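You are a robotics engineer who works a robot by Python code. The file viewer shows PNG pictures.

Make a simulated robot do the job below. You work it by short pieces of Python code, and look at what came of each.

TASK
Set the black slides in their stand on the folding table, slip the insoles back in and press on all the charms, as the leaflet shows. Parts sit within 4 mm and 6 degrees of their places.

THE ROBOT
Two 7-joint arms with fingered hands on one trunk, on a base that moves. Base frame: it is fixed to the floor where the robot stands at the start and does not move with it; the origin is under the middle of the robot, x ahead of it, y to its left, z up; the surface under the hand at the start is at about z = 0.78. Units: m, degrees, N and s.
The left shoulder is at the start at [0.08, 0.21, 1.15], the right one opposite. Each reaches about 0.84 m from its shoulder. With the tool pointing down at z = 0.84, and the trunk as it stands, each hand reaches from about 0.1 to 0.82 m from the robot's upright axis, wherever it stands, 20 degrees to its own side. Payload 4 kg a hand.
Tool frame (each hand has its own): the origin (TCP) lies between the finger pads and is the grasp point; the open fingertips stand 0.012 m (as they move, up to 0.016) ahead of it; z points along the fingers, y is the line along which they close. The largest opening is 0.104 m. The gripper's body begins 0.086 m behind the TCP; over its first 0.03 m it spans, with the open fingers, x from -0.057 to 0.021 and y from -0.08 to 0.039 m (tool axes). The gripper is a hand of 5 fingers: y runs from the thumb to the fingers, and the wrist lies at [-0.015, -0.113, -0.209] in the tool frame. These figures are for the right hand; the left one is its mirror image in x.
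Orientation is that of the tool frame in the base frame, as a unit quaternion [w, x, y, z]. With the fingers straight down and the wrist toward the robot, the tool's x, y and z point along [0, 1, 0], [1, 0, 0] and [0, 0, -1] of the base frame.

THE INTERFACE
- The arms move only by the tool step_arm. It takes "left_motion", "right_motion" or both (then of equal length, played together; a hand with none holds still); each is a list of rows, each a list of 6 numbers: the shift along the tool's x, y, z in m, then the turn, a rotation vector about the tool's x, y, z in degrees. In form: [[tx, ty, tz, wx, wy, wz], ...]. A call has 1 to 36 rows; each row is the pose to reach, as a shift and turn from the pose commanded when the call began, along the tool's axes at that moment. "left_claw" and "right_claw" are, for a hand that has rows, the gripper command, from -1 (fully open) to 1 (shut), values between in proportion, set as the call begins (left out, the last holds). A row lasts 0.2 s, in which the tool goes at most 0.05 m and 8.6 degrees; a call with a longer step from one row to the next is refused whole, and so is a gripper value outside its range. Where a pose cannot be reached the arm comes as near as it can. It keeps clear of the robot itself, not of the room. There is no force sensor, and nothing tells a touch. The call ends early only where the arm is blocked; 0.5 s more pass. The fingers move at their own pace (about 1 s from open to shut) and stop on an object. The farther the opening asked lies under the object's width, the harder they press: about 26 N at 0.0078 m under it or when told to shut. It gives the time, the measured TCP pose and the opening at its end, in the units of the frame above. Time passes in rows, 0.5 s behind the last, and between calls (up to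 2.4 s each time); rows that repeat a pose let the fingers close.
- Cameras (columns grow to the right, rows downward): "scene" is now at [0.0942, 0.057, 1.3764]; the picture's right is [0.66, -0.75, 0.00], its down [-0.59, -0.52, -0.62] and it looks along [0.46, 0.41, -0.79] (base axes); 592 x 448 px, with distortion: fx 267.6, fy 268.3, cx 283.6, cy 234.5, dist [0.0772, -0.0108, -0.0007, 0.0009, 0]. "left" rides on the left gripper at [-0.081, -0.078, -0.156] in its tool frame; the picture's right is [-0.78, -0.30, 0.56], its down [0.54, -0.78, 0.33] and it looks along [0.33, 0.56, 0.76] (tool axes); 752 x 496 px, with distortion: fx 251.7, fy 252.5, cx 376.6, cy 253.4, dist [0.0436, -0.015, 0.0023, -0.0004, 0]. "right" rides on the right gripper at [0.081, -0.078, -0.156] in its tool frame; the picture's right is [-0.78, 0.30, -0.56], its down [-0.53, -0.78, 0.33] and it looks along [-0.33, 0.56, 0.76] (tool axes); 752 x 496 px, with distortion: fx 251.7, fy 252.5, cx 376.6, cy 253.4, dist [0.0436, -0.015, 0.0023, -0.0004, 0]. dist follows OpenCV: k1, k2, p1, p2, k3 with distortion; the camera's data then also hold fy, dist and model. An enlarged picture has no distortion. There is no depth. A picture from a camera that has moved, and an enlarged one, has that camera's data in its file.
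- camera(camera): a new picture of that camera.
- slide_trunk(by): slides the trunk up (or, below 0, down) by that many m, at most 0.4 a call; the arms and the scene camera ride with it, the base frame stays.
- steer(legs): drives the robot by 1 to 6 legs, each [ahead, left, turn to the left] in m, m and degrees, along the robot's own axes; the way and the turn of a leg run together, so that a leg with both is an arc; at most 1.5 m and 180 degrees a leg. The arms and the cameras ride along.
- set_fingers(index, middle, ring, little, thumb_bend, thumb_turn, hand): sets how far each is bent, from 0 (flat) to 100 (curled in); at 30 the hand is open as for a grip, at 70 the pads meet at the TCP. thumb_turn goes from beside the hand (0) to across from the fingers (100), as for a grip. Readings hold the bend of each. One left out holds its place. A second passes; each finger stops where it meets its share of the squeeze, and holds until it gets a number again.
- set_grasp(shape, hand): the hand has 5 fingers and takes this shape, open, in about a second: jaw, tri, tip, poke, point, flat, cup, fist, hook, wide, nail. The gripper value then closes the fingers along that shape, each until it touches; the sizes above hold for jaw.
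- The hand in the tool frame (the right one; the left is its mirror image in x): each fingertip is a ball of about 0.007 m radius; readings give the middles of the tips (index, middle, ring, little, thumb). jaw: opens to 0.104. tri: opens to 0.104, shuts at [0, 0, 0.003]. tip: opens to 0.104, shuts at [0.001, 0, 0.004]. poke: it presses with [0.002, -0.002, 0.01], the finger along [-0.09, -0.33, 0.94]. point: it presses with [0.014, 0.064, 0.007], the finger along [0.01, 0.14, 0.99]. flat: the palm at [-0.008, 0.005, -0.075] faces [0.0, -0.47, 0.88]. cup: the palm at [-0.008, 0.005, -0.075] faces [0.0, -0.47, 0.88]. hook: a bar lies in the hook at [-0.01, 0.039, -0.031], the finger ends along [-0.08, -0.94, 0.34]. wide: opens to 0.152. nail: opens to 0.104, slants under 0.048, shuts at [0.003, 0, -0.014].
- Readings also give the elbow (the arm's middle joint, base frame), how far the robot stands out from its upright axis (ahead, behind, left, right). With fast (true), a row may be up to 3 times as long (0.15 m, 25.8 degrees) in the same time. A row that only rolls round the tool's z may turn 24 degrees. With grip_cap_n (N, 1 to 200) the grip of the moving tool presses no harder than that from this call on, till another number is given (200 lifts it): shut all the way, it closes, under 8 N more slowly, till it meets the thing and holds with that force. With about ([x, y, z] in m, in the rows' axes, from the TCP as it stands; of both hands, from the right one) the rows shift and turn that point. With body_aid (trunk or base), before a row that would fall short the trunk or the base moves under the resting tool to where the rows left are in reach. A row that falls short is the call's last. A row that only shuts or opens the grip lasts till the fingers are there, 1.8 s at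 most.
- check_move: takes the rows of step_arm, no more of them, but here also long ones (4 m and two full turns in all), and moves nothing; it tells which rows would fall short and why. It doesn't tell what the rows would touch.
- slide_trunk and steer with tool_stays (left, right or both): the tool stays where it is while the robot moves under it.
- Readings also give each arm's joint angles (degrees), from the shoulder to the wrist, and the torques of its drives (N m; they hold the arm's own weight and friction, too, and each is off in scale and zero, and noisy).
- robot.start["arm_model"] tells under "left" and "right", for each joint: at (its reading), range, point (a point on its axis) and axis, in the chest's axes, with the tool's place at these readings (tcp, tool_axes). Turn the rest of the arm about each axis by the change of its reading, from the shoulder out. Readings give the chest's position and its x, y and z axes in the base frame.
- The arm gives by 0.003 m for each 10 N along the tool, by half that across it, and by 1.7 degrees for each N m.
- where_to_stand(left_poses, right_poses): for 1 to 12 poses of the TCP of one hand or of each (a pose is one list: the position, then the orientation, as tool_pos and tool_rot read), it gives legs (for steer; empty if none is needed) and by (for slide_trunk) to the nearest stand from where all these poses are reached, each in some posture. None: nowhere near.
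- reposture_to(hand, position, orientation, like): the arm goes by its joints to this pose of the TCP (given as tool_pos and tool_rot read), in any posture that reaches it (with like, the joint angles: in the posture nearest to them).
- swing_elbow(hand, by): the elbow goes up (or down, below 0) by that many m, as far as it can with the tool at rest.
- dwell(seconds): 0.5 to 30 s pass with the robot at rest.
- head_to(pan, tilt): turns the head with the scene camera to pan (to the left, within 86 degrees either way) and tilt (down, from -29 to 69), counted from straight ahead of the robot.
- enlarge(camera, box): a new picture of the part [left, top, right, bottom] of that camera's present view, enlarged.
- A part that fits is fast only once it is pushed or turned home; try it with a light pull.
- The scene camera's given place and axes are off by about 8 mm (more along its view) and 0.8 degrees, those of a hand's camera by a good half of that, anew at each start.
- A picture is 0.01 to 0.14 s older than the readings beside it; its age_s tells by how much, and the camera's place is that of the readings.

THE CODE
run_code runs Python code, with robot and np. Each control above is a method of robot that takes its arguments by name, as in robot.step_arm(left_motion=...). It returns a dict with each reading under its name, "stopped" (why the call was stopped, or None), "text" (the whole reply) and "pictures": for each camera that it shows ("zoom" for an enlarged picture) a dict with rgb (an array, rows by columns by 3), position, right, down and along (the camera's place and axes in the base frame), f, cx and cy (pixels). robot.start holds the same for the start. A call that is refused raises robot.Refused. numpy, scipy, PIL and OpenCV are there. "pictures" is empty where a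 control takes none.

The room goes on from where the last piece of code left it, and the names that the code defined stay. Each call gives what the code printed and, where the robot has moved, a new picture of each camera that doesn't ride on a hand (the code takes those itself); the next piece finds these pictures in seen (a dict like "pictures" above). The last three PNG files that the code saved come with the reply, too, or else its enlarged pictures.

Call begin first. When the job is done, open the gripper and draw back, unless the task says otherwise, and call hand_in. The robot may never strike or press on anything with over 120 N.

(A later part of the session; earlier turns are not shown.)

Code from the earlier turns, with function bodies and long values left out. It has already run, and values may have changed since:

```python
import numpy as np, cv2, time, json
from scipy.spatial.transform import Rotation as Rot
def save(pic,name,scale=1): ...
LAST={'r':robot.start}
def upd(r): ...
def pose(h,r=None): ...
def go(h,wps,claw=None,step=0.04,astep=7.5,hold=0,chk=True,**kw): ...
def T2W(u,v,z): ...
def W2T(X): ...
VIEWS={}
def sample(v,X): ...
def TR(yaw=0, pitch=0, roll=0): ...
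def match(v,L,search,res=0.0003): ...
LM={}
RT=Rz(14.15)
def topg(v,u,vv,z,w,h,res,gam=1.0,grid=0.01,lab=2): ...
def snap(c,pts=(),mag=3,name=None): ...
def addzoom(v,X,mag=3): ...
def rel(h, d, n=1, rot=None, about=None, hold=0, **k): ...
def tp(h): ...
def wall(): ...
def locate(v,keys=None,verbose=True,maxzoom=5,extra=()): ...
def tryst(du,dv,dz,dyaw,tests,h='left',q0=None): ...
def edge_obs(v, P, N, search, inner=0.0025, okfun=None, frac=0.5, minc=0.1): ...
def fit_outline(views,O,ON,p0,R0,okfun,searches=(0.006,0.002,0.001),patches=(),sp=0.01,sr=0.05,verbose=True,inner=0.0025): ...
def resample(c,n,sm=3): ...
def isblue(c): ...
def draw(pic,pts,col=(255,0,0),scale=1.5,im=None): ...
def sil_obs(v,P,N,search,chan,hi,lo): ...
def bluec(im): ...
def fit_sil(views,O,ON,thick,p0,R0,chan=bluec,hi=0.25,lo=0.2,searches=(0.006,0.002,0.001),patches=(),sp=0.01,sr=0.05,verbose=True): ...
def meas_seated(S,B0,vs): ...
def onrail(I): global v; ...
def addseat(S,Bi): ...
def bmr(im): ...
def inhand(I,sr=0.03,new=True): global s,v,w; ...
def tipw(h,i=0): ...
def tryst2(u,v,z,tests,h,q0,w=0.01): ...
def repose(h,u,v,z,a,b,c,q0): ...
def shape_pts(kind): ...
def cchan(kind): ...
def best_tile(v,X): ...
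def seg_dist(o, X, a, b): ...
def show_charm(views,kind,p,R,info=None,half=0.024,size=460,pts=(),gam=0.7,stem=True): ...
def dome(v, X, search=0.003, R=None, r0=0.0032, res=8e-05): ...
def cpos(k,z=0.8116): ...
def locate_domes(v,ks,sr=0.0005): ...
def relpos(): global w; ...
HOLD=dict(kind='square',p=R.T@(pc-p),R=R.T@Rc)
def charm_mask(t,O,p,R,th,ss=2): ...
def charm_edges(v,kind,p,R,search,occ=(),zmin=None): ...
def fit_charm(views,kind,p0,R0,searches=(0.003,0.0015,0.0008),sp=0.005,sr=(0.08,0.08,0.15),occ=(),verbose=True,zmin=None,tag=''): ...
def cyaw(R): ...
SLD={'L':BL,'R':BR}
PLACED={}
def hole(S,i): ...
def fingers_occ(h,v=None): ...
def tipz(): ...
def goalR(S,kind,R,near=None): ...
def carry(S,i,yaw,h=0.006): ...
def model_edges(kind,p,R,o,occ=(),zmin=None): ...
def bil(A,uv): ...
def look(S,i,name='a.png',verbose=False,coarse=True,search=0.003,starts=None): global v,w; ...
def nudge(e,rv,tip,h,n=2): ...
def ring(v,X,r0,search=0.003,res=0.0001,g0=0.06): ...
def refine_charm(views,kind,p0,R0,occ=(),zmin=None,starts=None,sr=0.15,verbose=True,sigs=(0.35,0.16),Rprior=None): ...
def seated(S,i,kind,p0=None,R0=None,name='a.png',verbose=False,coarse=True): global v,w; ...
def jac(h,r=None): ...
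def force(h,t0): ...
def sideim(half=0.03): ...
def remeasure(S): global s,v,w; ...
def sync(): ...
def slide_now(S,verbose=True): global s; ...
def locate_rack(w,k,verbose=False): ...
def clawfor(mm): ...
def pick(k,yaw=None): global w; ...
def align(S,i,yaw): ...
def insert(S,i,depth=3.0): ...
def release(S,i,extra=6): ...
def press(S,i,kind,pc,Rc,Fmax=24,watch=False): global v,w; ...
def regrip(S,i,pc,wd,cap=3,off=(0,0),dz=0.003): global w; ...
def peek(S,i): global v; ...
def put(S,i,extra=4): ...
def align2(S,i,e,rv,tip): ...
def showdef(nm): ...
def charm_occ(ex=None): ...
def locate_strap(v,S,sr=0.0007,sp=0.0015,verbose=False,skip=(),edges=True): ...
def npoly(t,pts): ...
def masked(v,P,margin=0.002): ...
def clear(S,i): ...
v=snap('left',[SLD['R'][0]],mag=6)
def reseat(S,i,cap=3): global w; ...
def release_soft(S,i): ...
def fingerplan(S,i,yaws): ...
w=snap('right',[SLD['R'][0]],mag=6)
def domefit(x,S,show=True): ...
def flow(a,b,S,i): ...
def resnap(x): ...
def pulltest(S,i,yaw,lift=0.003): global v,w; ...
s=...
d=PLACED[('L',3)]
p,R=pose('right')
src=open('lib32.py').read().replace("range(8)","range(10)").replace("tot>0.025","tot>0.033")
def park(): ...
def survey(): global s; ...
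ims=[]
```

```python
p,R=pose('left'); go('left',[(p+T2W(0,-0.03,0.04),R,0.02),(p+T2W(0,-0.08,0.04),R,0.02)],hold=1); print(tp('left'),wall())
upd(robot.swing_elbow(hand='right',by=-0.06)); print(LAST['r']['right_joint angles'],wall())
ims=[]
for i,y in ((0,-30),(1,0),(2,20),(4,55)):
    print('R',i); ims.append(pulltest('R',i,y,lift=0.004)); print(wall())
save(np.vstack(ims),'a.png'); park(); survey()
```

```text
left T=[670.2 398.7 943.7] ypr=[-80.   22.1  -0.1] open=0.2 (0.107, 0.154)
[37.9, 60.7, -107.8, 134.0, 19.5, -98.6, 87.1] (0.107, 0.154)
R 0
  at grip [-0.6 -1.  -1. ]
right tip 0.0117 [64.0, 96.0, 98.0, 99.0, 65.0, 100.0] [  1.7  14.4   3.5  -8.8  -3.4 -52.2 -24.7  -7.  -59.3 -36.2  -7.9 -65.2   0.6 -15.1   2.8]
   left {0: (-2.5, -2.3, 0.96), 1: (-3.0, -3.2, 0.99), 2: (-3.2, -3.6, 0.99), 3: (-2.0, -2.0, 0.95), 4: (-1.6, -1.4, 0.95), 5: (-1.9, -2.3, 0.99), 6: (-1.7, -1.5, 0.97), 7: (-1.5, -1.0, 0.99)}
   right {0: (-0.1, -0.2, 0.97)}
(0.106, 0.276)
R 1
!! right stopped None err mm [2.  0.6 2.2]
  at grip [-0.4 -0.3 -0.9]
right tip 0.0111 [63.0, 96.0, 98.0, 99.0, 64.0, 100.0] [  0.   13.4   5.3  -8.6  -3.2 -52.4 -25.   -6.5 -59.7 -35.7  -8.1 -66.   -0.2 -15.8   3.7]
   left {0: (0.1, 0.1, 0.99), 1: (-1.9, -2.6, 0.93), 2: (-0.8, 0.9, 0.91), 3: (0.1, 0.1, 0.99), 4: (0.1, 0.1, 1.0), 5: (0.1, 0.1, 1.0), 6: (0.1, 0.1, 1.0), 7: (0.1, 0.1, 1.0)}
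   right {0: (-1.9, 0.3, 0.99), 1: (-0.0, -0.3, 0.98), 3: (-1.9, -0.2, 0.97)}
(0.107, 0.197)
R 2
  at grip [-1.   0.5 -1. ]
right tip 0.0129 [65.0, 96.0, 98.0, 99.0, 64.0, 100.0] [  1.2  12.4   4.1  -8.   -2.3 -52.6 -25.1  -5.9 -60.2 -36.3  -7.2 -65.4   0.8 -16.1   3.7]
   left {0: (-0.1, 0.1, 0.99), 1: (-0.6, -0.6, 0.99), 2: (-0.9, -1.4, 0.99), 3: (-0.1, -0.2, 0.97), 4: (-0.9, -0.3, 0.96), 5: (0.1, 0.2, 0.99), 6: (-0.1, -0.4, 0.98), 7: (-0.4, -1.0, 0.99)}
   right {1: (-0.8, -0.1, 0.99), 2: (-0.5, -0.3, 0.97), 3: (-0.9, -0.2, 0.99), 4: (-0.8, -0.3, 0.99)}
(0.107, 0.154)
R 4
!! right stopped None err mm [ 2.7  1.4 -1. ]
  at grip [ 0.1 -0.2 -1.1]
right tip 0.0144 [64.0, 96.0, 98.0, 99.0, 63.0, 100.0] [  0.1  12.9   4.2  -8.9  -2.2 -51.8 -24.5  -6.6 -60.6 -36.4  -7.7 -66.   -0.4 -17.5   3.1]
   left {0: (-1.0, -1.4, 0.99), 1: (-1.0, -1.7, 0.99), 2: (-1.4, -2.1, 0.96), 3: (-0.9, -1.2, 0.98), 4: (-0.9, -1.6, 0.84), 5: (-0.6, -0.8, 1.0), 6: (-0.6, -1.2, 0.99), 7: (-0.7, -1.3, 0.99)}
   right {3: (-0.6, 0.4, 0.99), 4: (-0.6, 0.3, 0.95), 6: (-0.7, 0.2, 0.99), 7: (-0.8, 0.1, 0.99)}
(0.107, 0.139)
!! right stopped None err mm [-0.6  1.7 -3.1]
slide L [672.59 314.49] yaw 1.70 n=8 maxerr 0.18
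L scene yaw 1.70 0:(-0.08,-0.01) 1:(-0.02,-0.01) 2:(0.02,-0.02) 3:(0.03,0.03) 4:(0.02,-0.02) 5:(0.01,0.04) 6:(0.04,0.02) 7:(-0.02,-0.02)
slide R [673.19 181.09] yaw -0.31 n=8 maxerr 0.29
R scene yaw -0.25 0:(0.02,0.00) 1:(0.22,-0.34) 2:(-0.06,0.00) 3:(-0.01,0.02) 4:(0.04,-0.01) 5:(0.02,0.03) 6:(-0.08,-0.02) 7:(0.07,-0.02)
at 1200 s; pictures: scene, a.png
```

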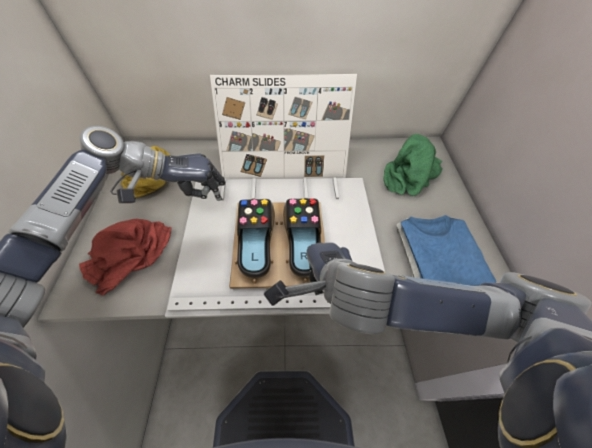

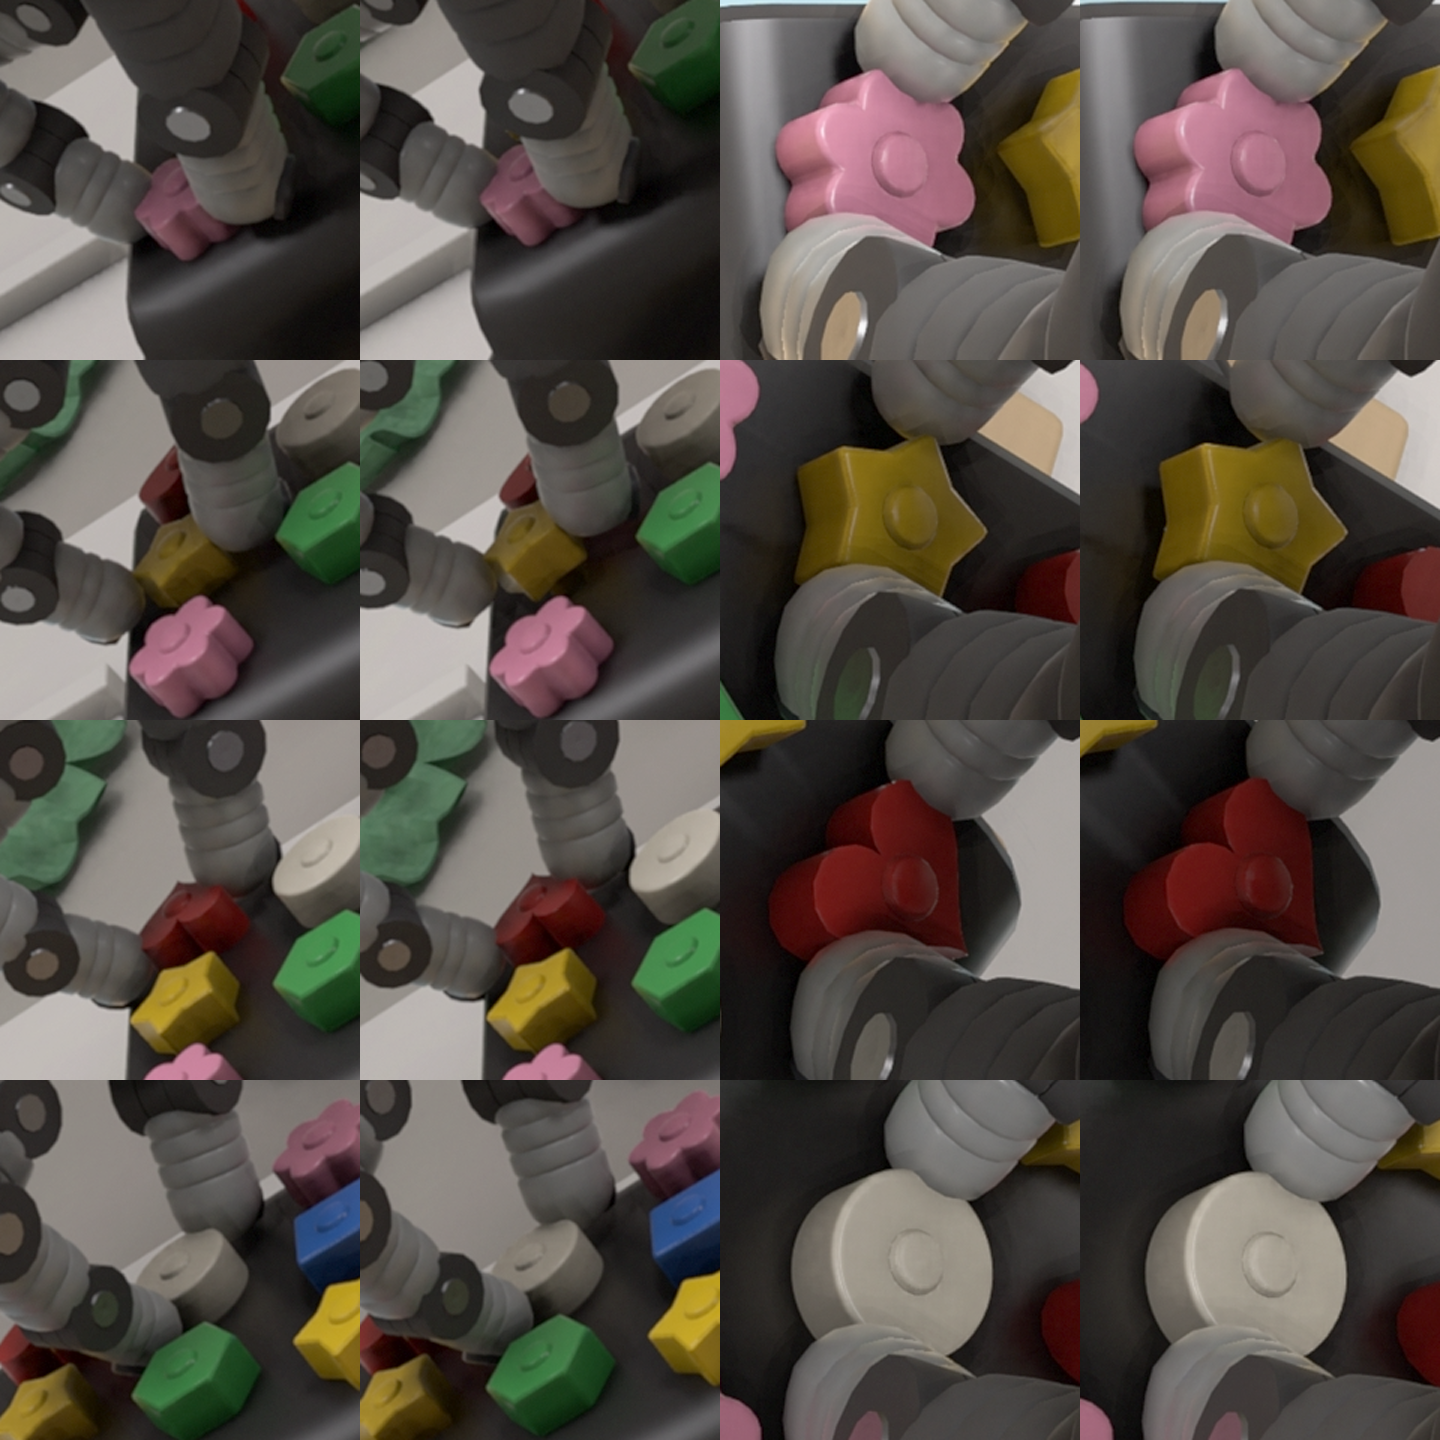

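```python
ims=[]
for i,y in ((3,60),(5,18),(6,0),(7,-30)):
    print('R',i); ims.append(pulltest('R',i,y,lift=0.004)); print(wall())
save(np.vstack(ims),'a.png'); park(); survey()
```

```text
R 3
  at grip [ 0.1  0.  -0.9]
right tip 0.0136 [64.0, 96.0, 98.0, 99.0, 64.0, 100.0] [  1.1  14.    3.4  -7.8  -3.1 -52.  -25.1  -5.8 -60.5 -37.1  -7.1 -66.8  -0.7 -17.1   2.3]
   left {0: (-0.2, -1.3, 0.98), 1: (-0.1, -2.1, 0.97), 2: (-0.1, -1.9, 0.93), 3: (-0.2, -1.2, 0.97), 4: (-0.3, -1.8, 0.9), 5: (-0.2, -1.3, 1.0), 6: (0.0, -1.1, 0.99), 7: (0.1, -1.0, 0.99)}
   right {0: (0.1, 0.2, 0.96), 3: (-0.0, 0.1, 0.96), 5: (0.1, 0.1, 1.0), 6: (-0.0, 0.1, 0.99)}
(0.107, 0.157)
R 5
  at grip [-0.2 -0.7 -1. ]
right tip 0.0118 [65.0, 96.0, 98.0, 99.0, 64.0, 100.0] [  1.4  11.9   4.5  -9.2  -3.4 -51.8 -25.2  -6.8 -60.5 -36.3  -7.6 -65.7   0.  -15.9   3.5]
   left {0: (-0.5, -1.4, 0.96), 1: (-0.1, -0.7, 0.95), 2: (0.5, -1.1, 0.93), 3: (-0.9, -2.4, 0.96), 4: (0.4, -1.9, 0.86), 5: (-0.3, -1.9, 0.96), 6: (-0.4, -0.9, 0.94), 7: (-0.2, -0.7, 0.95)}
   right {3: (-0.3, 0.3, 0.94), 5: (-0.1, 0.3, 0.94)}
(0.107, 0.176)
R 6
  loc right ['R1', 'R3', 'R5'] [1, 3, 0, 7, 6, 5] [ 0.91 -2.64  0.29] e [0.47 0.09 0.51] edge med 0.31 n=334
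  at grip [ 0.1  0.5 -0.4]
right tip 0.0088 [65.0, 96.0, 98.0, 99.0, 66.0, 100.0] [  0.6  12.    5.9  -7.8  -4.2 -52.7 -25.2  -7.2 -60.  -37.3  -6.8 -66.3  -0.4 -14.    2.9]
   left {0: (-1.3, -1.0, 0.96), 1: (-1.8, -0.8, 0.98), 2: (-2.0, -0.9, 1.0), 3: (-1.0, -1.1, 0.98), 4: (-1.4, -1.6, 0.97), 5: (-0.3, -1.4, 1.0), 6: (-0.8, -1.3, 0.98), 7: (-1.3, -1.0, 0.99)}
   right {3: (-0.9, 0.3, 0.98), 4: (-0.5, 0.4, 0.93), 5: (-0.8, 1.1, 0.99), 6: (-0.6, 0.5, 0.95)}
(0.107, 0.181)
R 7
  loc right [] [2, 4, 1, 3, 0, 7, 6, 5] [-0.06 -3.63  1.18] e [] edge med 0.45 n=396
  loc right ['R0', 'R1', 'R2', 'R3', 'R5'] [2, 4, 1, 3, 0, 7, 6, 5] [ 0.05 -4.6  -0.07] e [0.87 0.23 1.05 0.9  1.96] edge med 0.45 n=518
  loc right ['R0', 'R1', 'R2', 'R3', 'R5', 'R6'] [2, 4, 1, 3, 0, 7, 6, 5] [ 0.37 -4.56  0.41] e [0.97 0.22 1.08 0.85 1.88 1.48] edge med 0.45 n=540
  loc right ['R0', 'R1', 'R2', 'R3', 'R5'] [2, 4, 1, 3, 0, 7, 6, 5] [ 0.34 -4.07  0.11] e [0.76 0.3  1.08 0.79 1.83] edge med 0.47 n=538
  at grip [-0.9 -1.2 -0.6]
right tip 0.0106 [63.0, 96.0, 98.0, 99.0, 65.0, 100.0] [  0.5  13.7   5.3  -9.   -2.2 -51.6 -25.2  -7.1 -59.4 -35.6  -7.3 -66.1  -0.1 -15.1   3.6]
   left {0: (-0.0, -0.3, 0.99), 1: (-0.3, -0.8, 0.98), 2: (-0.3, -1.3, 0.99), 3: (0.1, -0.5, 0.98), 4: (-0.1, -0.6, 0.94), 5: (0.2, -0.1, 0.99), 6: (0.1, -0.7, 0.98), 7: (-0.3, -1.1, 0.99)}
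   right {3: (-0.9, 0.5, 0.98), 4: (-0.6, 0.5, 1.0), 5: (-1.2, 0.4, 0.99), 6: (-1.0, 0.5, 0.99), 7: (-0.6, 0.6, 0.98)}
(0.107, 0.217)
slide L [672.6  314.51] yaw 1.72 n=8 maxerr 0.21
L scene yaw 1.69 0:(-0.17,-0.03) 1:(-0.06,0.02) 2:(0.01,-0.01) 3:(0.00,0.02) 4:(0.03,-0.02) 5:(0.02,0.02) 6:(0.03,-0.00) 7:(-0.03,-0.03)
slide R [671.74 184.21] yaw 1.27 n=5 maxerr 0.07
R scene yaw 1.25 0:(-0.02,0.01) 1:(0.23,-0.33) 2:(-0.09,-0.00) 3:(0.03,0.04) 4:(0.06,-0.05) 5:(0.00,0.04) 6:(-0.02,0.01) 7:(0.05,-0.05)
at 1251 s; pictures: scene, a.png
```

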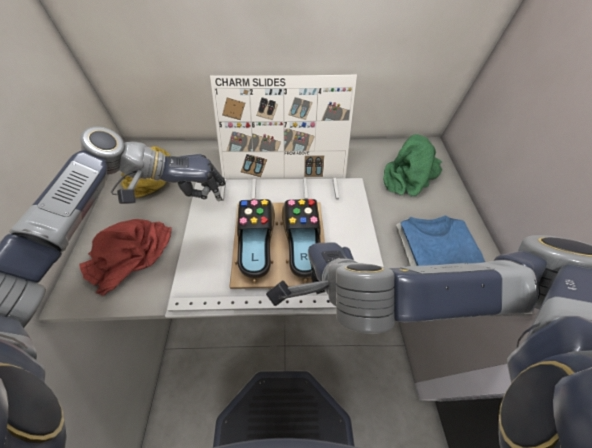

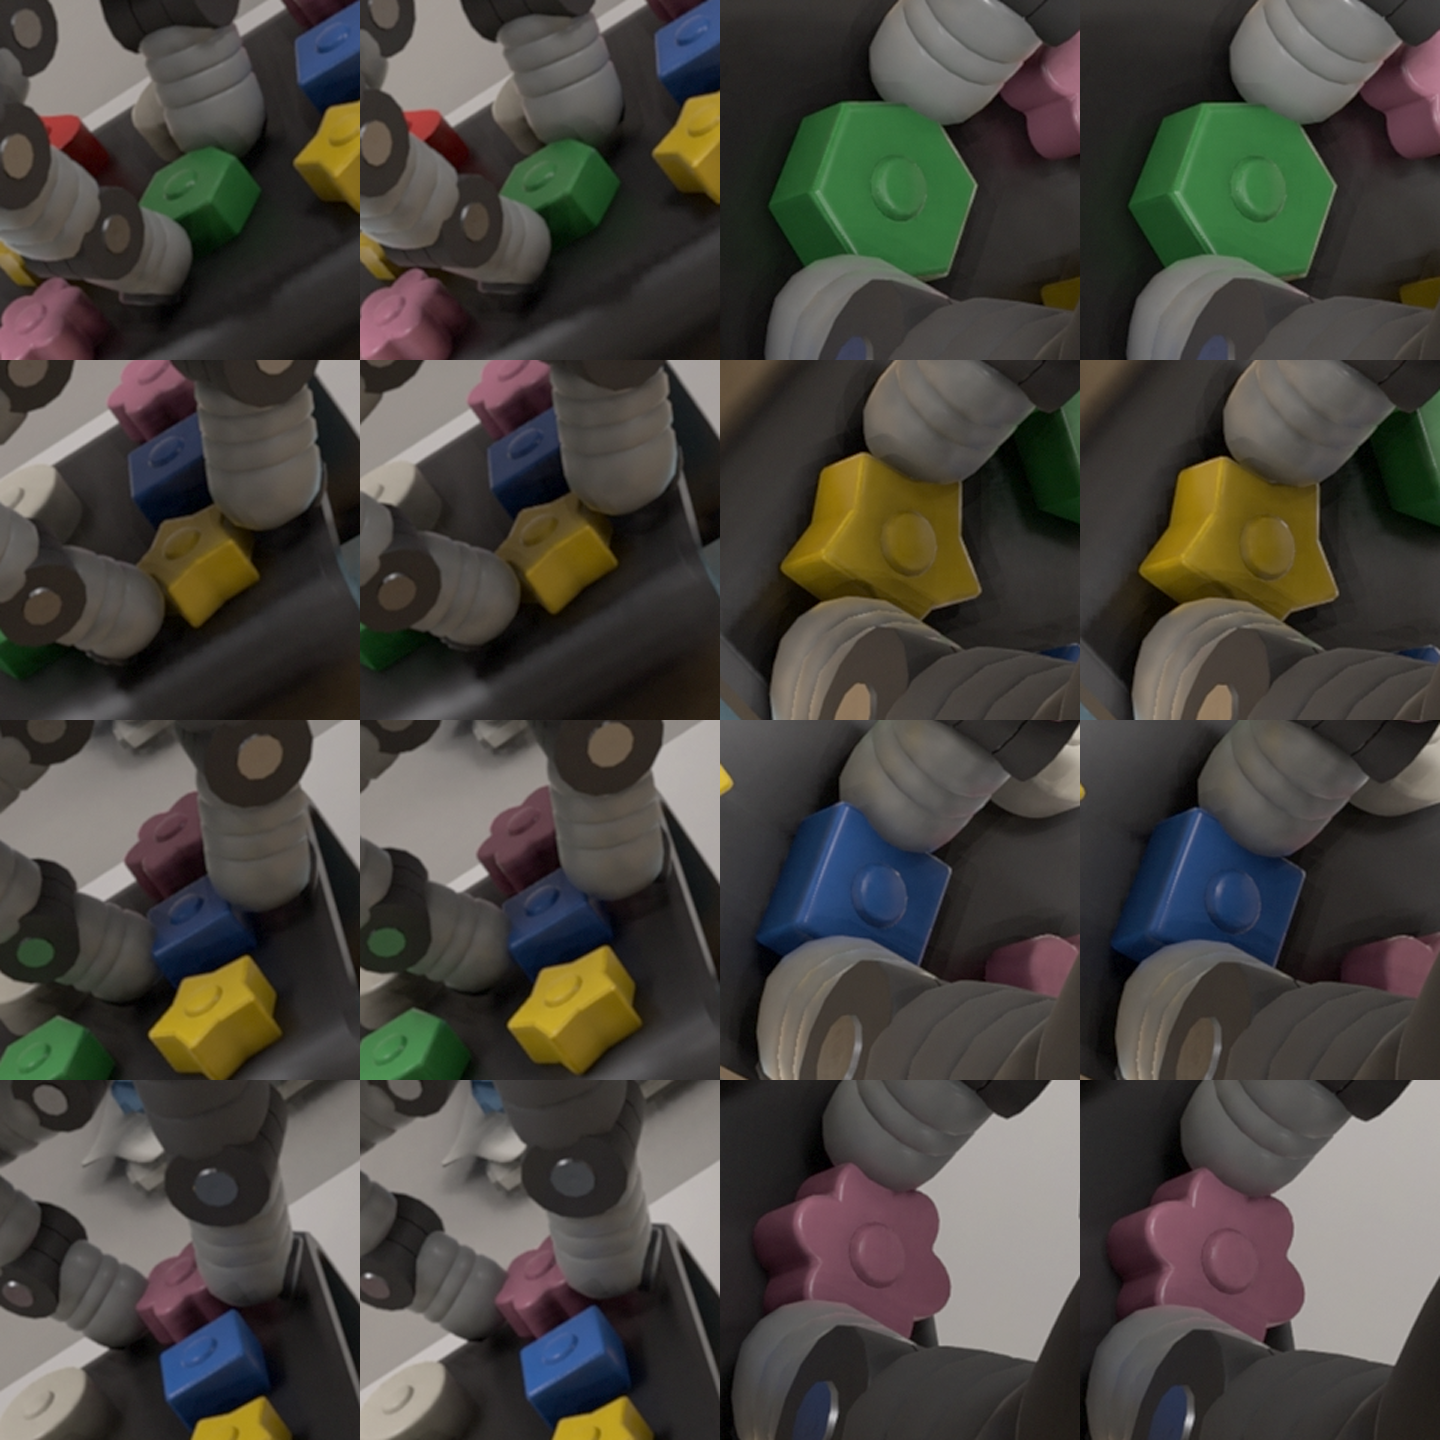

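```python
slide_now('R'); d=PLACED[('R',1)]
go('right',[(d['p']+[0,0,0.05]+T2W(-0.002,0.0055,0),TR(18),0.03),(d['p']+[0,0,0.042]+T2W(-0.002,0.0055,0),TR(18),0.03)],hold=1,claw=clawfor(17),grip_cap_n=200)
pc,Rc,rv=seated('R',1,'star',d['p'],d['R'],name='a.png',verbose=True)
```

```text
slide R [671.67 184.18] yaw 1.19 n=8 maxerr 0.28
!! right stopped None err mm [ 0.4 -2.4  1.9]
  loc left [] [2, 4, 3, 0, 7, 6, 5] [-0.77  0.63  1.15] e [] edge med 0.12 n=402
  loc right ['R5'] [4, 3, 0, 6, 5] [-0.35  0.27  0.36] e [0.08] edge med 0.11 n=345
 star T= [702.   184.56 885.49] yaw -71.3 tilt(u,v) [0.6 0.3] n [38, 73] stem 0 med 0.11 inl 0.87
  refined T= [701.7  184.7  885.43] yaw -71.5 tilt(u,v) [-0.4  1.5] mism -0.07 scores [134.2 134.2 134.2 134.2 134.1] [0.6 0.6]
  R1 star head [ 0.03 -0.11  8.98] turn [1.5 0.4 0.6] q [ 0.6   0.6  -0.07] (7, 15)
at 1254 s; pictures: scene, a.png
```

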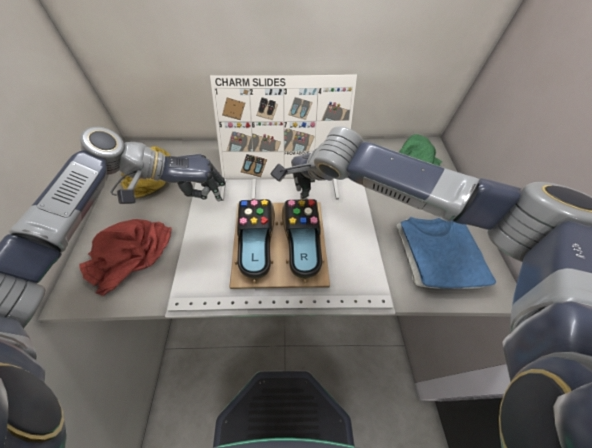

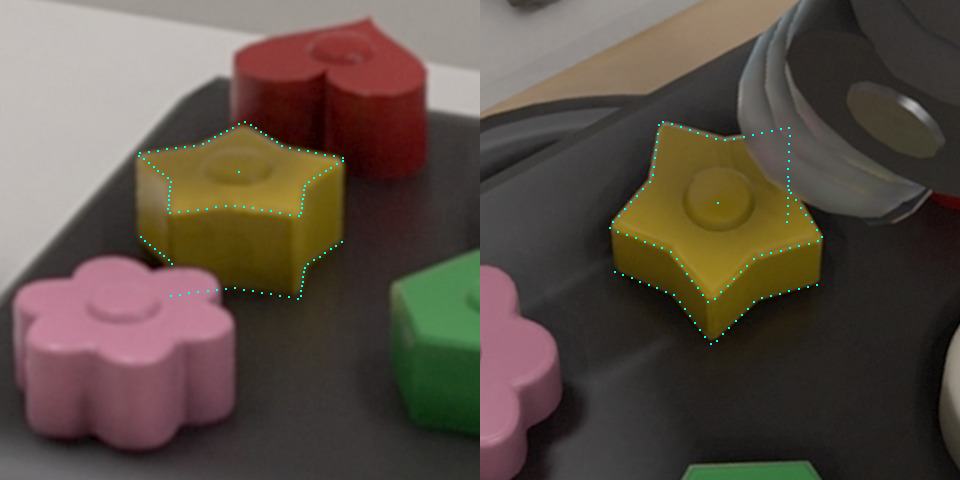

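```python
press('R',1,'star',pc,Rc,Fmax=36); save(HOLD['im'],'b.png')
park(); survey()
save(pulltest('R',1,18,lift=0.004),'a.png'); park(); survey()
```

```text
press ['-1N@-1.6,0.4,-1.3', '7N@-2.1,0.9,-0.7', '13N@-0.6,-0.1,-2.0', '20N@-0.7,0.2,-2.0', '26N@-0.3,0.8,-1.6', '31N@-1.4,0.9,-1.1', '38N@-1.8,1.8,-1.4'] tip [-1.8  1.8 -1.4]
  R1 star head [-0.18  0.26  9.06] turn [ 1.6 -0.1  0.9] q [ 0.65  0.65 -0.02] (7, 36)
!! right stopped None err mm [ 5.   1.2 -2.3]
slide L [672.75 314.59] yaw 1.73 n=8 maxerr 0.23
L scene yaw 1.69 0:(-0.20,0.05) 1:(-0.02,0.01) 2:(0.01,0.00) 3:(0.00,0.01) 4:(0.01,-0.01) 5:(0.01,0.01) 6:(0.02,-0.03) 7:(-0.03,0.00)
slide R [672.6  184.47] yaw 1.45 n=8 maxerr 0.16
R scene yaw 1.45 0:(-0.02,0.02) 1:(0.00,-0.02) 2:(-0.05,0.00) 3:(-0.00,0.02) 4:(0.02,-0.03) 5:(0.02,0.03) 6:(-0.04,0.02) 7:(0.05,-0.04)
!! right stopped None err mm [-5.5  2.2  2.9]
  at grip [-0.3  0.9 -2.6]
right tip 0.0102 [63.0, 96.0, 98.0, 99.0, 65.0, 100.0] [  1.4  14.2   5.3  -8.8  -2.6 -52.6 -25.2  -5.9 -60.  -36.   -8.4 -66.2   0.  -15.7   3.5]
   left {0: (-0.8, 0.2, 0.99), 1: (-1.0, 0.5, 0.75), 2: (-3.3, 3.8, -1.0), 3: (-0.8, 0.2, 0.97), 4: (-1.0, 0.5, 0.97), 5: (-1.0, 0.4, 1.0), 6: (-0.8, 0.3, 1.0), 7: (-0.8, 0.3, 1.0)}
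   right {1: (1.9, 3.9, -1.0), 3: (-1.1, 1.6, 0.96)}
!! right stopped None err mm [-2.  -2.3  1.6]
slide L [672.73 314.61] yaw 1.74 n=8 maxerr 0.25
L scene yaw 1.70 0:(-0.22,-0.02) 1:(-0.03,-0.00) 2:(0.01,0.01) 3:(0.02,0.01) 4:(0.00,-0.00) 5:(-0.01,0.01) 6:(0.03,-0.00) 7:(-0.02,-0.02)
slide R [673.43 184.09] yaw 1.32 n=8 maxerr 0.18
R scene yaw 1.33 0:(0.01,0.02) 1:(-0.00,0.02) 2:(-0.08,-0.01) 3:(0.01,0.01) 4:(0.05,-0.01) 5:(0.01,0.02) 6:(-0.03,-0.02) 7:(0.03,-0.03)
at 1287 s; pictures: scene, b.png, a.png
```

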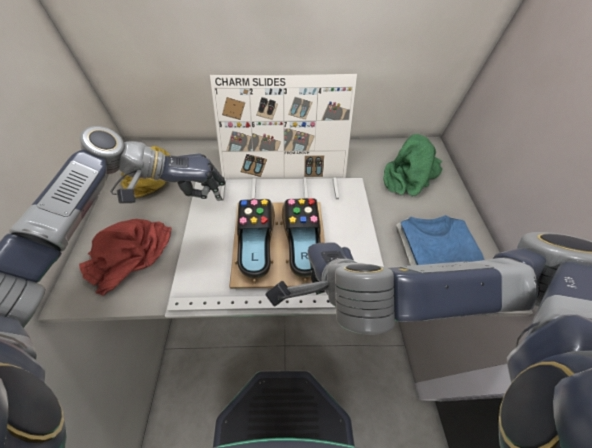

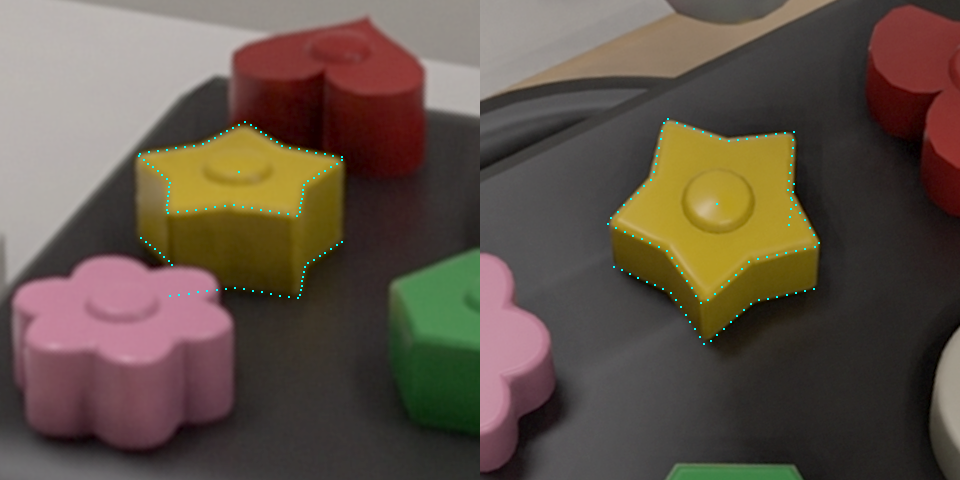

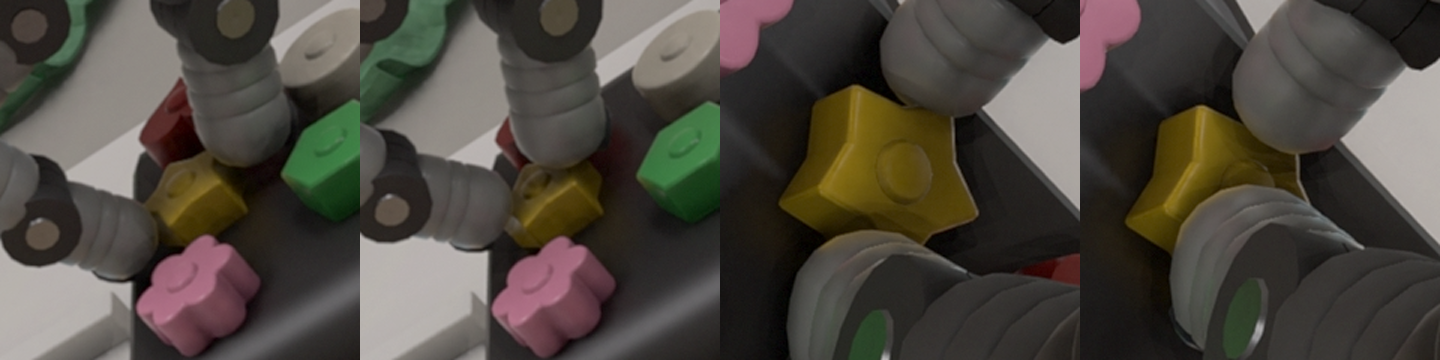

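```python
src='''
def prof(x,u0,u1,v0,v1,axis,z=0.8068,res=0.0001):
    us=np.arange(u0,u1,res if axis==0 else 0.0005); vs=np.arange(v0,v1,res if axis==1 else 0.0005)
    U,V=np.meshgrid(us,vs,indexing='ij'); G=np.stack([U,V,np.full_like(U,z)],-1)@RT.T
    im=sample(x,G).astype(np.float32); return im.mean(1-axis)
EDG={'l1':(0.495,0.535,0.366,0.385,1),'l2':(0.59,0.63,0.366,0.385,1),'r1':(0.495,0.535,0.108,0.124,1),'r2':(0.59,0.63,0.108,0.124,1),'f':(0.758,0.776,0.235,0.26,0),'b1':(0.478,0.497,0.335,0.365,0),'b2':(0.478,0.497,0.21,0.28,0),'b3':(0.478,0.497,0.125,0.155,0)}
def edgepos(x,k):
    e=EDG[k]; p=prof(x,*e); c=(p[:,0]-p[:,2])/(p.sum(1)+1); c=cv2.GaussianBlur(c[:,None],(1,0),sigmaX=0.1,sigmaY=3)[:,0]; l=cv2.GaussianBlur(np.log(p.mean(1))[:,None],(1,0),sigmaX=0.1,sigmaY=3)[:,0]
    g=np.gradient(l if k[0]=='b' else c)*{'l':-1,'r':1,'f':-1,'b':1}[k[0]]
    if k[0]=='b': g[:80]=0
    j=int(np.argmax(g[5:-5]))+5; return ((e[0] if e[4]==0 else e[2])+j*0.0001)*1000
def stand_now():
    global s
    s=snap('scene',[T2W(0.615,0.245,0.82)],mag=4); addzoom(s,T2W(0.53,0.245,0.81),6); addzoom(s,T2W(0.69,0.245,0.84),6); locate(s,verbose=False,maxzoom=3)
    d={k:edgepos(s,k)-edgepos(VIEWS['s0'],k) for k in EDG}; print('stand',{k:round(float(x),1) for k,x in d.items()}); return d
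'''
open('lib39.py','w').write(src); exec(src)
go('right',[(T2W(0.46,0.12,0.935),TR(-20),0.03),(T2W(0.44,0.06,0.935),TR(-25),0.03)],hold=1); print(wall())
print({k:round(edgepos(VIEWS['s0'],k),1) for k in EDG})
d=stand_now(); survey()
stand_now(); save(topg(s,0.62,0.245,0.8068,0.30,0.36,0.0003),'a.png')
```

```text
(0.107, 0.096)
{'l1': 374.6, 'l2': 374.6, 'r1': 116.7, 'r2': 116.6, 'f': 765.4, 'b1': 487.6, 'b2': 488.4, 'b3': 487.5}
stand {'l1': 1.5, 'l2': 1.9, 'r1': 1.5, 'r2': 2.0, 'f': 0.8, 'b1': 1.4, 'b2': 1.1, 'b3': 2.5}
slide L [672.75 314.59] yaw 1.71 n=8 maxerr 0.20
L scene yaw 1.71 0:(-0.11,-0.02) 1:(0.01,-0.00) 2:(0.02,-0.03) 3:(0.02,0.02) 4:(0.04,-0.01) 5:(0.01,0.04) 6:(0.04,0.00) 7:(-0.05,-0.01)
slide R [673.51 184.06] yaw 1.32 n=8 maxerr 0.19
R scene yaw 1.32 0:(-0.02,0.03) 1:(-0.00,0.01) 2:(-0.08,-0.02) 3:(0.02,0.01) 4:(0.04,-0.04) 5:(0.00,0.05) 6:(-0.00,-0.01) 7:(0.04,-0.04)
stand {'l1': 1.5, 'l2': 1.9, 'r1': 1.5, 'r2': 2.0, 'f': 0.8, 'b1': 1.4, 'b2': 1.1, 'b3': 2.5}
at 1289 s; pictures: scene, a.png
```

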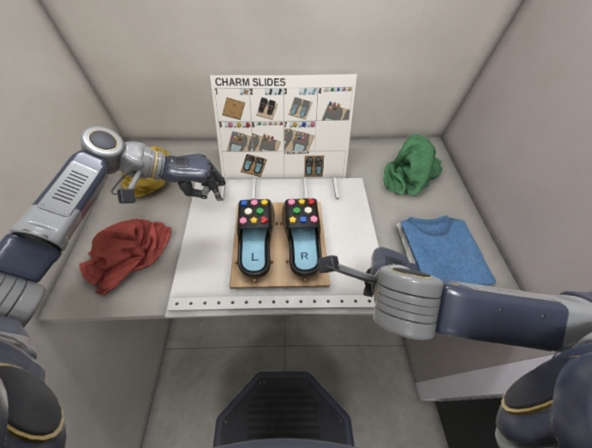

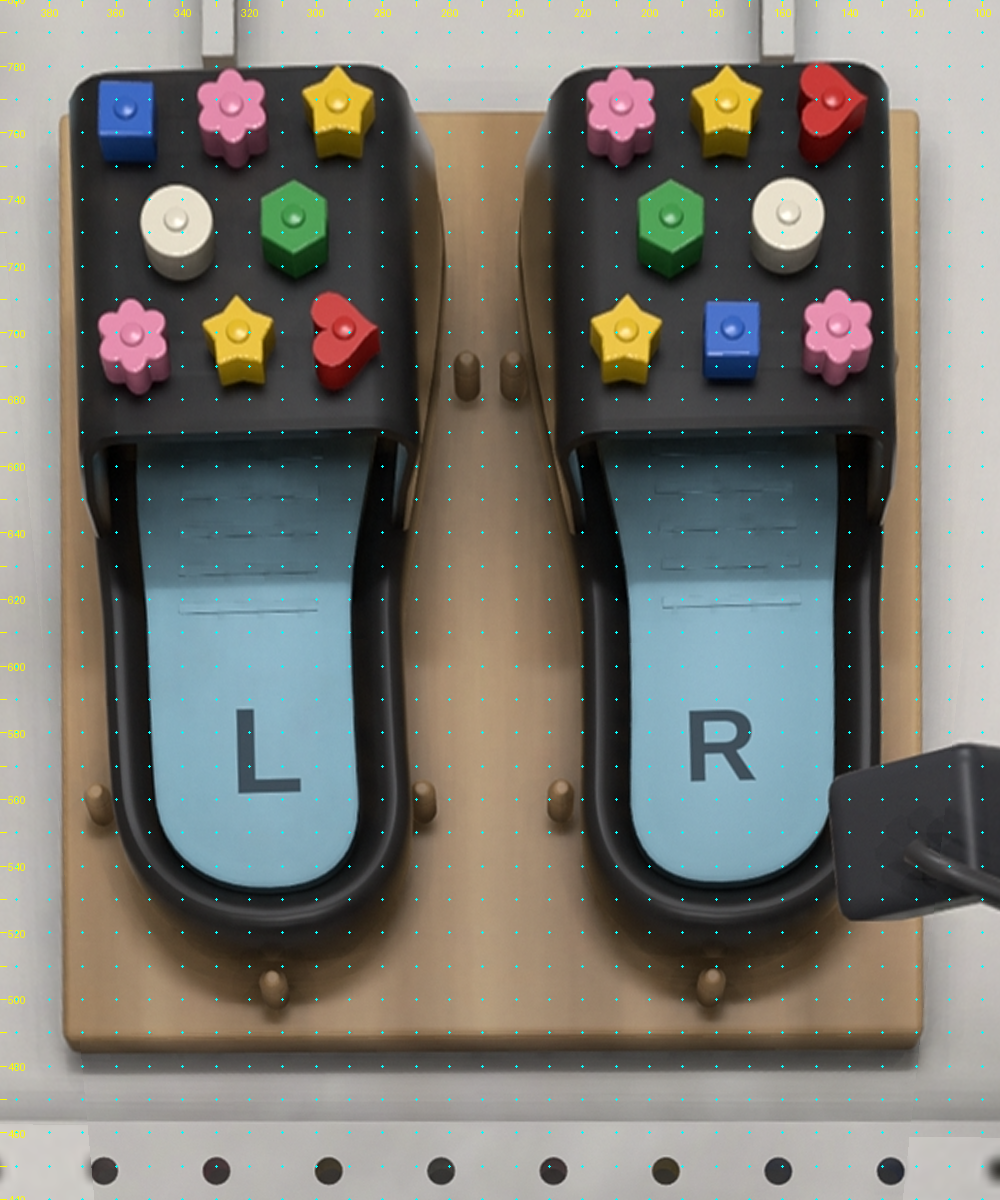

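```python
src='''
def ins_now(S):
    x=snap('scene',[T2W(0.585,W2T(SLD[S][0])[1],0.833)],mag=6); addzoom(x,SLD[S][0],6); locate(x,verbose=False,maxzoom=2)
    m=match(x,LM['in'+S+'2'],0.008)
    if m is None: print('no match'); return
    b=SLD[S][1].T@(m[2]-SLD[S][0]); print('insole',S,'letter in slide frame',(b*1000).round(2),'score %.2f'%m[1]); return b
def poke_at(top_,Fmax,yaw=10):
    if LAST['r']['right_shape']!='poke': upd(robot.set_grasp(shape='poke',hand='right')); upd(robot.dwell(seconds=0.5))
    p,R=pose('right'); go('right',[(np.r_[p[:2],0.935],R,0.03),(np.r_[top_[:2],0.935],TR(yaw),0.03),(top_+[0,0,0.03],TR(yaw),0.02)],hold=1)
    top_=top_+[0,0,0.007]; rel('right',W2T(top_+[0,0,0.008]-tipw('right')),n=3,hold=1)
    e=W2T(tipw('right')-top_); rel('right',[-e[0]*0.5,-e[1]*0.5,0.002-e[2]],n=2,hold=1); t0=np.array(LAST['r']['right_joint torques']); tot=0; log=[]
    for k in range(10):
        d=0.006 if k==0 else 0.004; c_=np.zeros(2) if k==0 else np.clip(-0.7*(e[:2]-e0[:2])/1000,-0.0012,0.0012); rel('right',[c_[0],c_[1],-d],n=2); tot+=d; F=force('right',t0); e=W2T(tipw('right')-top_)*1000; e0=e if k==0 else e0
        log.append('%.0fN@%.1f,%.1f,%.1f'%(F[2],e[0],e[1],e[2]))
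        if F[2]>Fmax or np.hypot(*e[:2])>5.5 or tot>0.033: break
    print('  press',log); rel('right',[0,0,tot],n=4); rel('right',[0,0,0.04],n=3); rel('right',[0,0,0.05],n=3)
def park2():
    p,R=pose('right'); go('right',[(np.r_[p[:2],0.935],R,0.03),(T2W(0.42,0.08,0.935),TR(-20),0.03)],hold=1)
'''
open('lib40.py','w').write(src); exec(src)
for S in 'LR': ins_now(S)
poke_at(SLD['R'][0]+SLD['R'][1]@np.array([-0.108,-0.001,-0.043]),33); park2(); print(wall())
survey()
for S in 'LR': ins_now(S)
```

```text
insole L letter in slide frame [-112.1     0.54  -43.19] score 0.97
insole R letter in slide frame [-111.74   -0.06  -43.21] score 0.96
  press ['5N@-0.4,-0.2,-0.9', '11N@-1.1,-0.4,-1.0', '19N@-0.7,-1.1,0.5', '22N@-0.1,-0.9,0.9', '30N@-0.8,-0.2,-0.9', '39N@-0.4,-0.2,-1.0']
!! right stopped None err mm [2.  1.5 3.4]
(0.108, 0.111)
slide L [672.76 314.57] yaw 1.75 n=8 maxerr 0.15
L scene yaw 1.75 0:(-0.08,0.04) 1:(-0.01,-0.01) 2:(0.01,-0.01) 3:(0.05,0.00) 4:(0.01,-0.02) 5:(0.03,0.03) 6:(0.06,-0.01) 7:(-0.07,-0.03)
slide R [673.58 184.14] yaw 1.33 n=8 maxerr 0.19
R scene yaw 1.33 0:(-0.01,0.01) 1:(0.01,0.02) 2:(-0.08,0.00) 3:(0.04,0.00) 4:(0.04,-0.02) 5:(0.01,0.03) 6:(-0.05,-0.02) 7:(0.03,-0.02)
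insole L letter in slide frame [-112.      0.54  -43.19] score 0.97
insole R letter in slide frame [-111.75    0.1   -43.21] score 0.96
at 1306 s; pictures: scene, 3711_zoom.png, 3712_zoom.png, 3713_zoom.png
```

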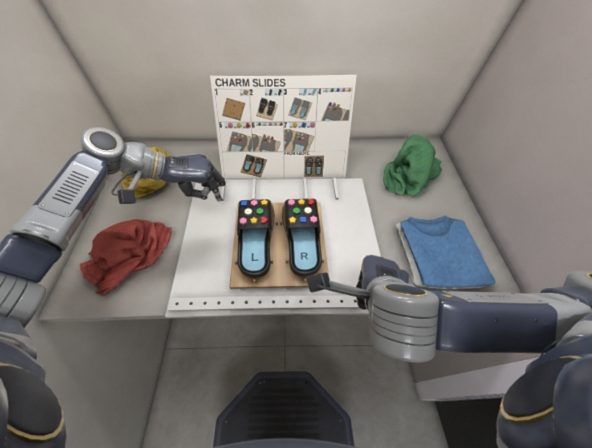

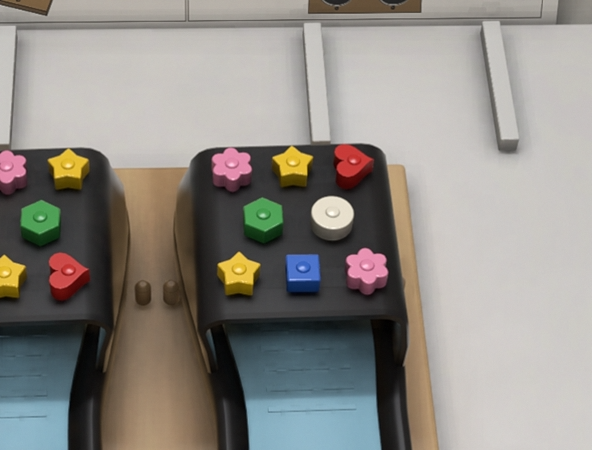

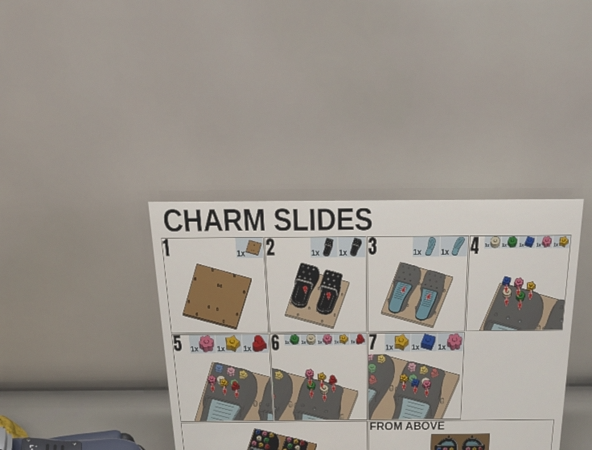

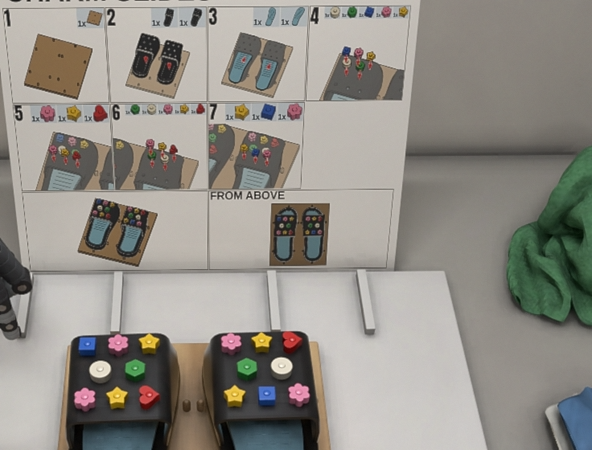

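```python
p,R=pose('left'); go('left',[(p+T2W(0,0.06,0),R,0.02),(p+T2W(0,0.085,-0.04),R,0.02)],hold=1); print(tp('left'),wall())
poke_at(SLD['L'][0]+SLD['L'][1]@np.array([-0.108,-0.001,-0.043]),33); park2()
survey()
for S in 'LR': ins_now(S)
s=snap('scene',[SLD['L'][0]],mag=6); addzoom(s,SLD['R'][0],6); locate(s,verbose=False,maxzoom=2)
save(topg(s,0.675,0.248,0.876,0.26,0.12,0.0002),'a.png')
```

```text
left T=[671.1 483.1 904.8] ypr=[-80.   22.3  -0. ] open=0.2 (0.102, 0.112)
!! right stopped None err mm [-4.3 -2.4 -3.9]
  press ['3N@2.8,-0.2,0.3', '9N@1.2,-0.4,0.4', '14N@1.4,-0.2,0.9', '22N@2.1,0.2,0.1', '29N@2.4,-0.2,-0.3', '37N@2.0,-0.0,2.0']
slide L [672.85 314.74] yaw 1.67 n=8 maxerr 0.18
L scene yaw 1.67 0:(-0.09,-0.01) 1:(-0.01,-0.01) 2:(0.04,-0.02) 3:(0.05,0.02) 4:(-0.00,0.00) 5:(0.00,0.03) 6:(0.05,0.01) 7:(-0.04,-0.03)
slide R [673.64 184.23] yaw 1.33 n=8 maxerr 0.14
R scene yaw 1.33 0:(0.03,0.01) 1:(-0.02,0.02) 2:(-0.05,-0.01) 3:(-0.02,-0.00) 4:(0.04,-0.02) 5:(0.01,0.03) 6:(-0.02,-0.00) 7:(0.04,-0.02)
insole L letter in slide frame [-112.13    0.54  -43.19] score 0.97
insole R letter in slide frame [-111.8     0.08  -43.21] score 0.96
at 1326 s; pictures: scene, a.png
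```

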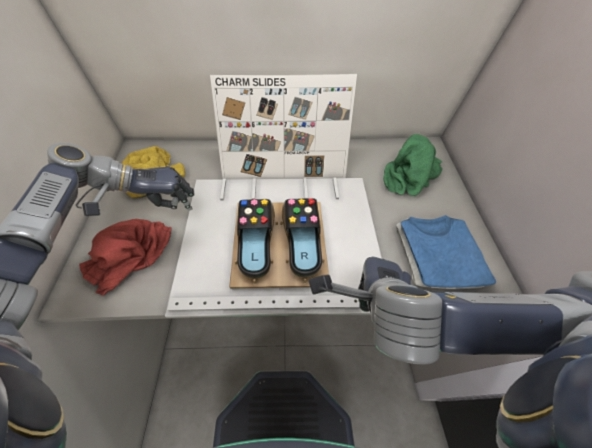

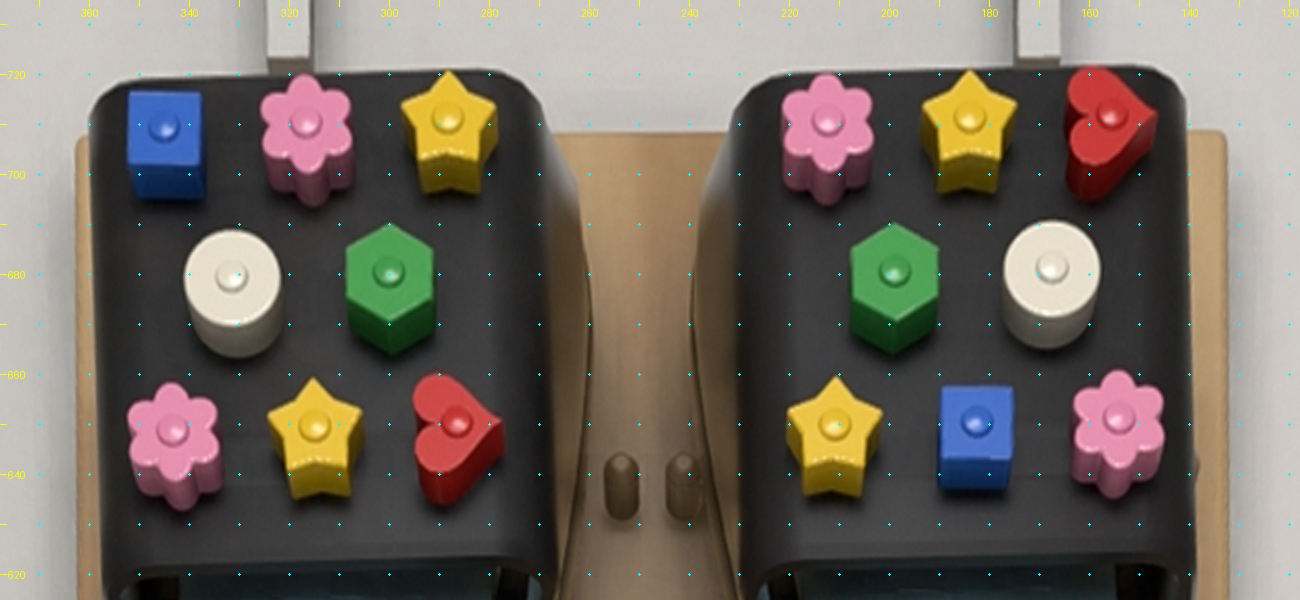

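```python
src='''
GOAL={'L':(669.9,312.6,0.27),'R':(670.5,182.7,0.27)}
def edgept(S,vr=-0.012): return SLD[S][0]+SLD[S][1]@np.array([0.0475+0.007,vr,-0.002])
def state(S):
    slide_now(S,verbose=False); c=W2T(SLD[S][0])*1000; y=cyaw(SLD[S][1]); g=GOAL[S]
    e=W2T(tipw('right')-edgept(S))*1000; print(' ',S,'off (%.1f, %.1f) yaw %.2f'%(c[0]-g[0],c[1]-g[1],y-g[2]),'tip-contact',e.round(1)); return np.array([c[0]-g[0],c[1]-g[1],y-g[2]]),e
def to_edge(S,yaw=15):
    X=edgept(S)+T2W(0.014,0,0); p,R=pose('right')
    go('right',[(np.r_[p[:2],0.935],R,0.03),(np.r_[X[:2],0.935],TR(yaw),0.03),(X+[0,0,0.03],TR(yaw),0.02)],hold=1)
    rel('right',W2T(X+[0,0,0.015]-tipw('right')),n=3,hold=1); rel('right',W2T(X-tipw('right')),n=3,hold=1)
    rel('right',W2T(X-T2W(0.009,0,0)-tipw('right')),n=3,hold=1)
def edge_pics(S):
    global v,w
    v=snap('left',[edgept(S)],mag=6); w=snap('right',[edgept(S)],mag=5); return np.vstack([v['tiles'][0]['rgb'],w['tiles'][0]['rgb']])
'''
open('lib41.py','w').write(src); exec(src)
showdef('tipw'); showdef('rel')
to_edge('L'); state('L'); save(edge_pics('L'),'a.png')
```

```text
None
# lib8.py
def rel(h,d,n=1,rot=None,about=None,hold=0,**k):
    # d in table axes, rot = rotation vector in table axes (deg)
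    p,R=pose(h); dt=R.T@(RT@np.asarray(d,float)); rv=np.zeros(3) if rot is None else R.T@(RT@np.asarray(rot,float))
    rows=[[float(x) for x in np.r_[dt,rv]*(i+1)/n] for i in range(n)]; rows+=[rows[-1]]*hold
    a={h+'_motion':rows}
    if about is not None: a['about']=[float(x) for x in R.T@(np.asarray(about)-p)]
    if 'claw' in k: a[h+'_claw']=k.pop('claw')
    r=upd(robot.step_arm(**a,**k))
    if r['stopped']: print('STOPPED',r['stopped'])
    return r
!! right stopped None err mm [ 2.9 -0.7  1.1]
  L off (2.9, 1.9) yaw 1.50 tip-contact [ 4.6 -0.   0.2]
at 1333 s; pictures: scene, a.png
```

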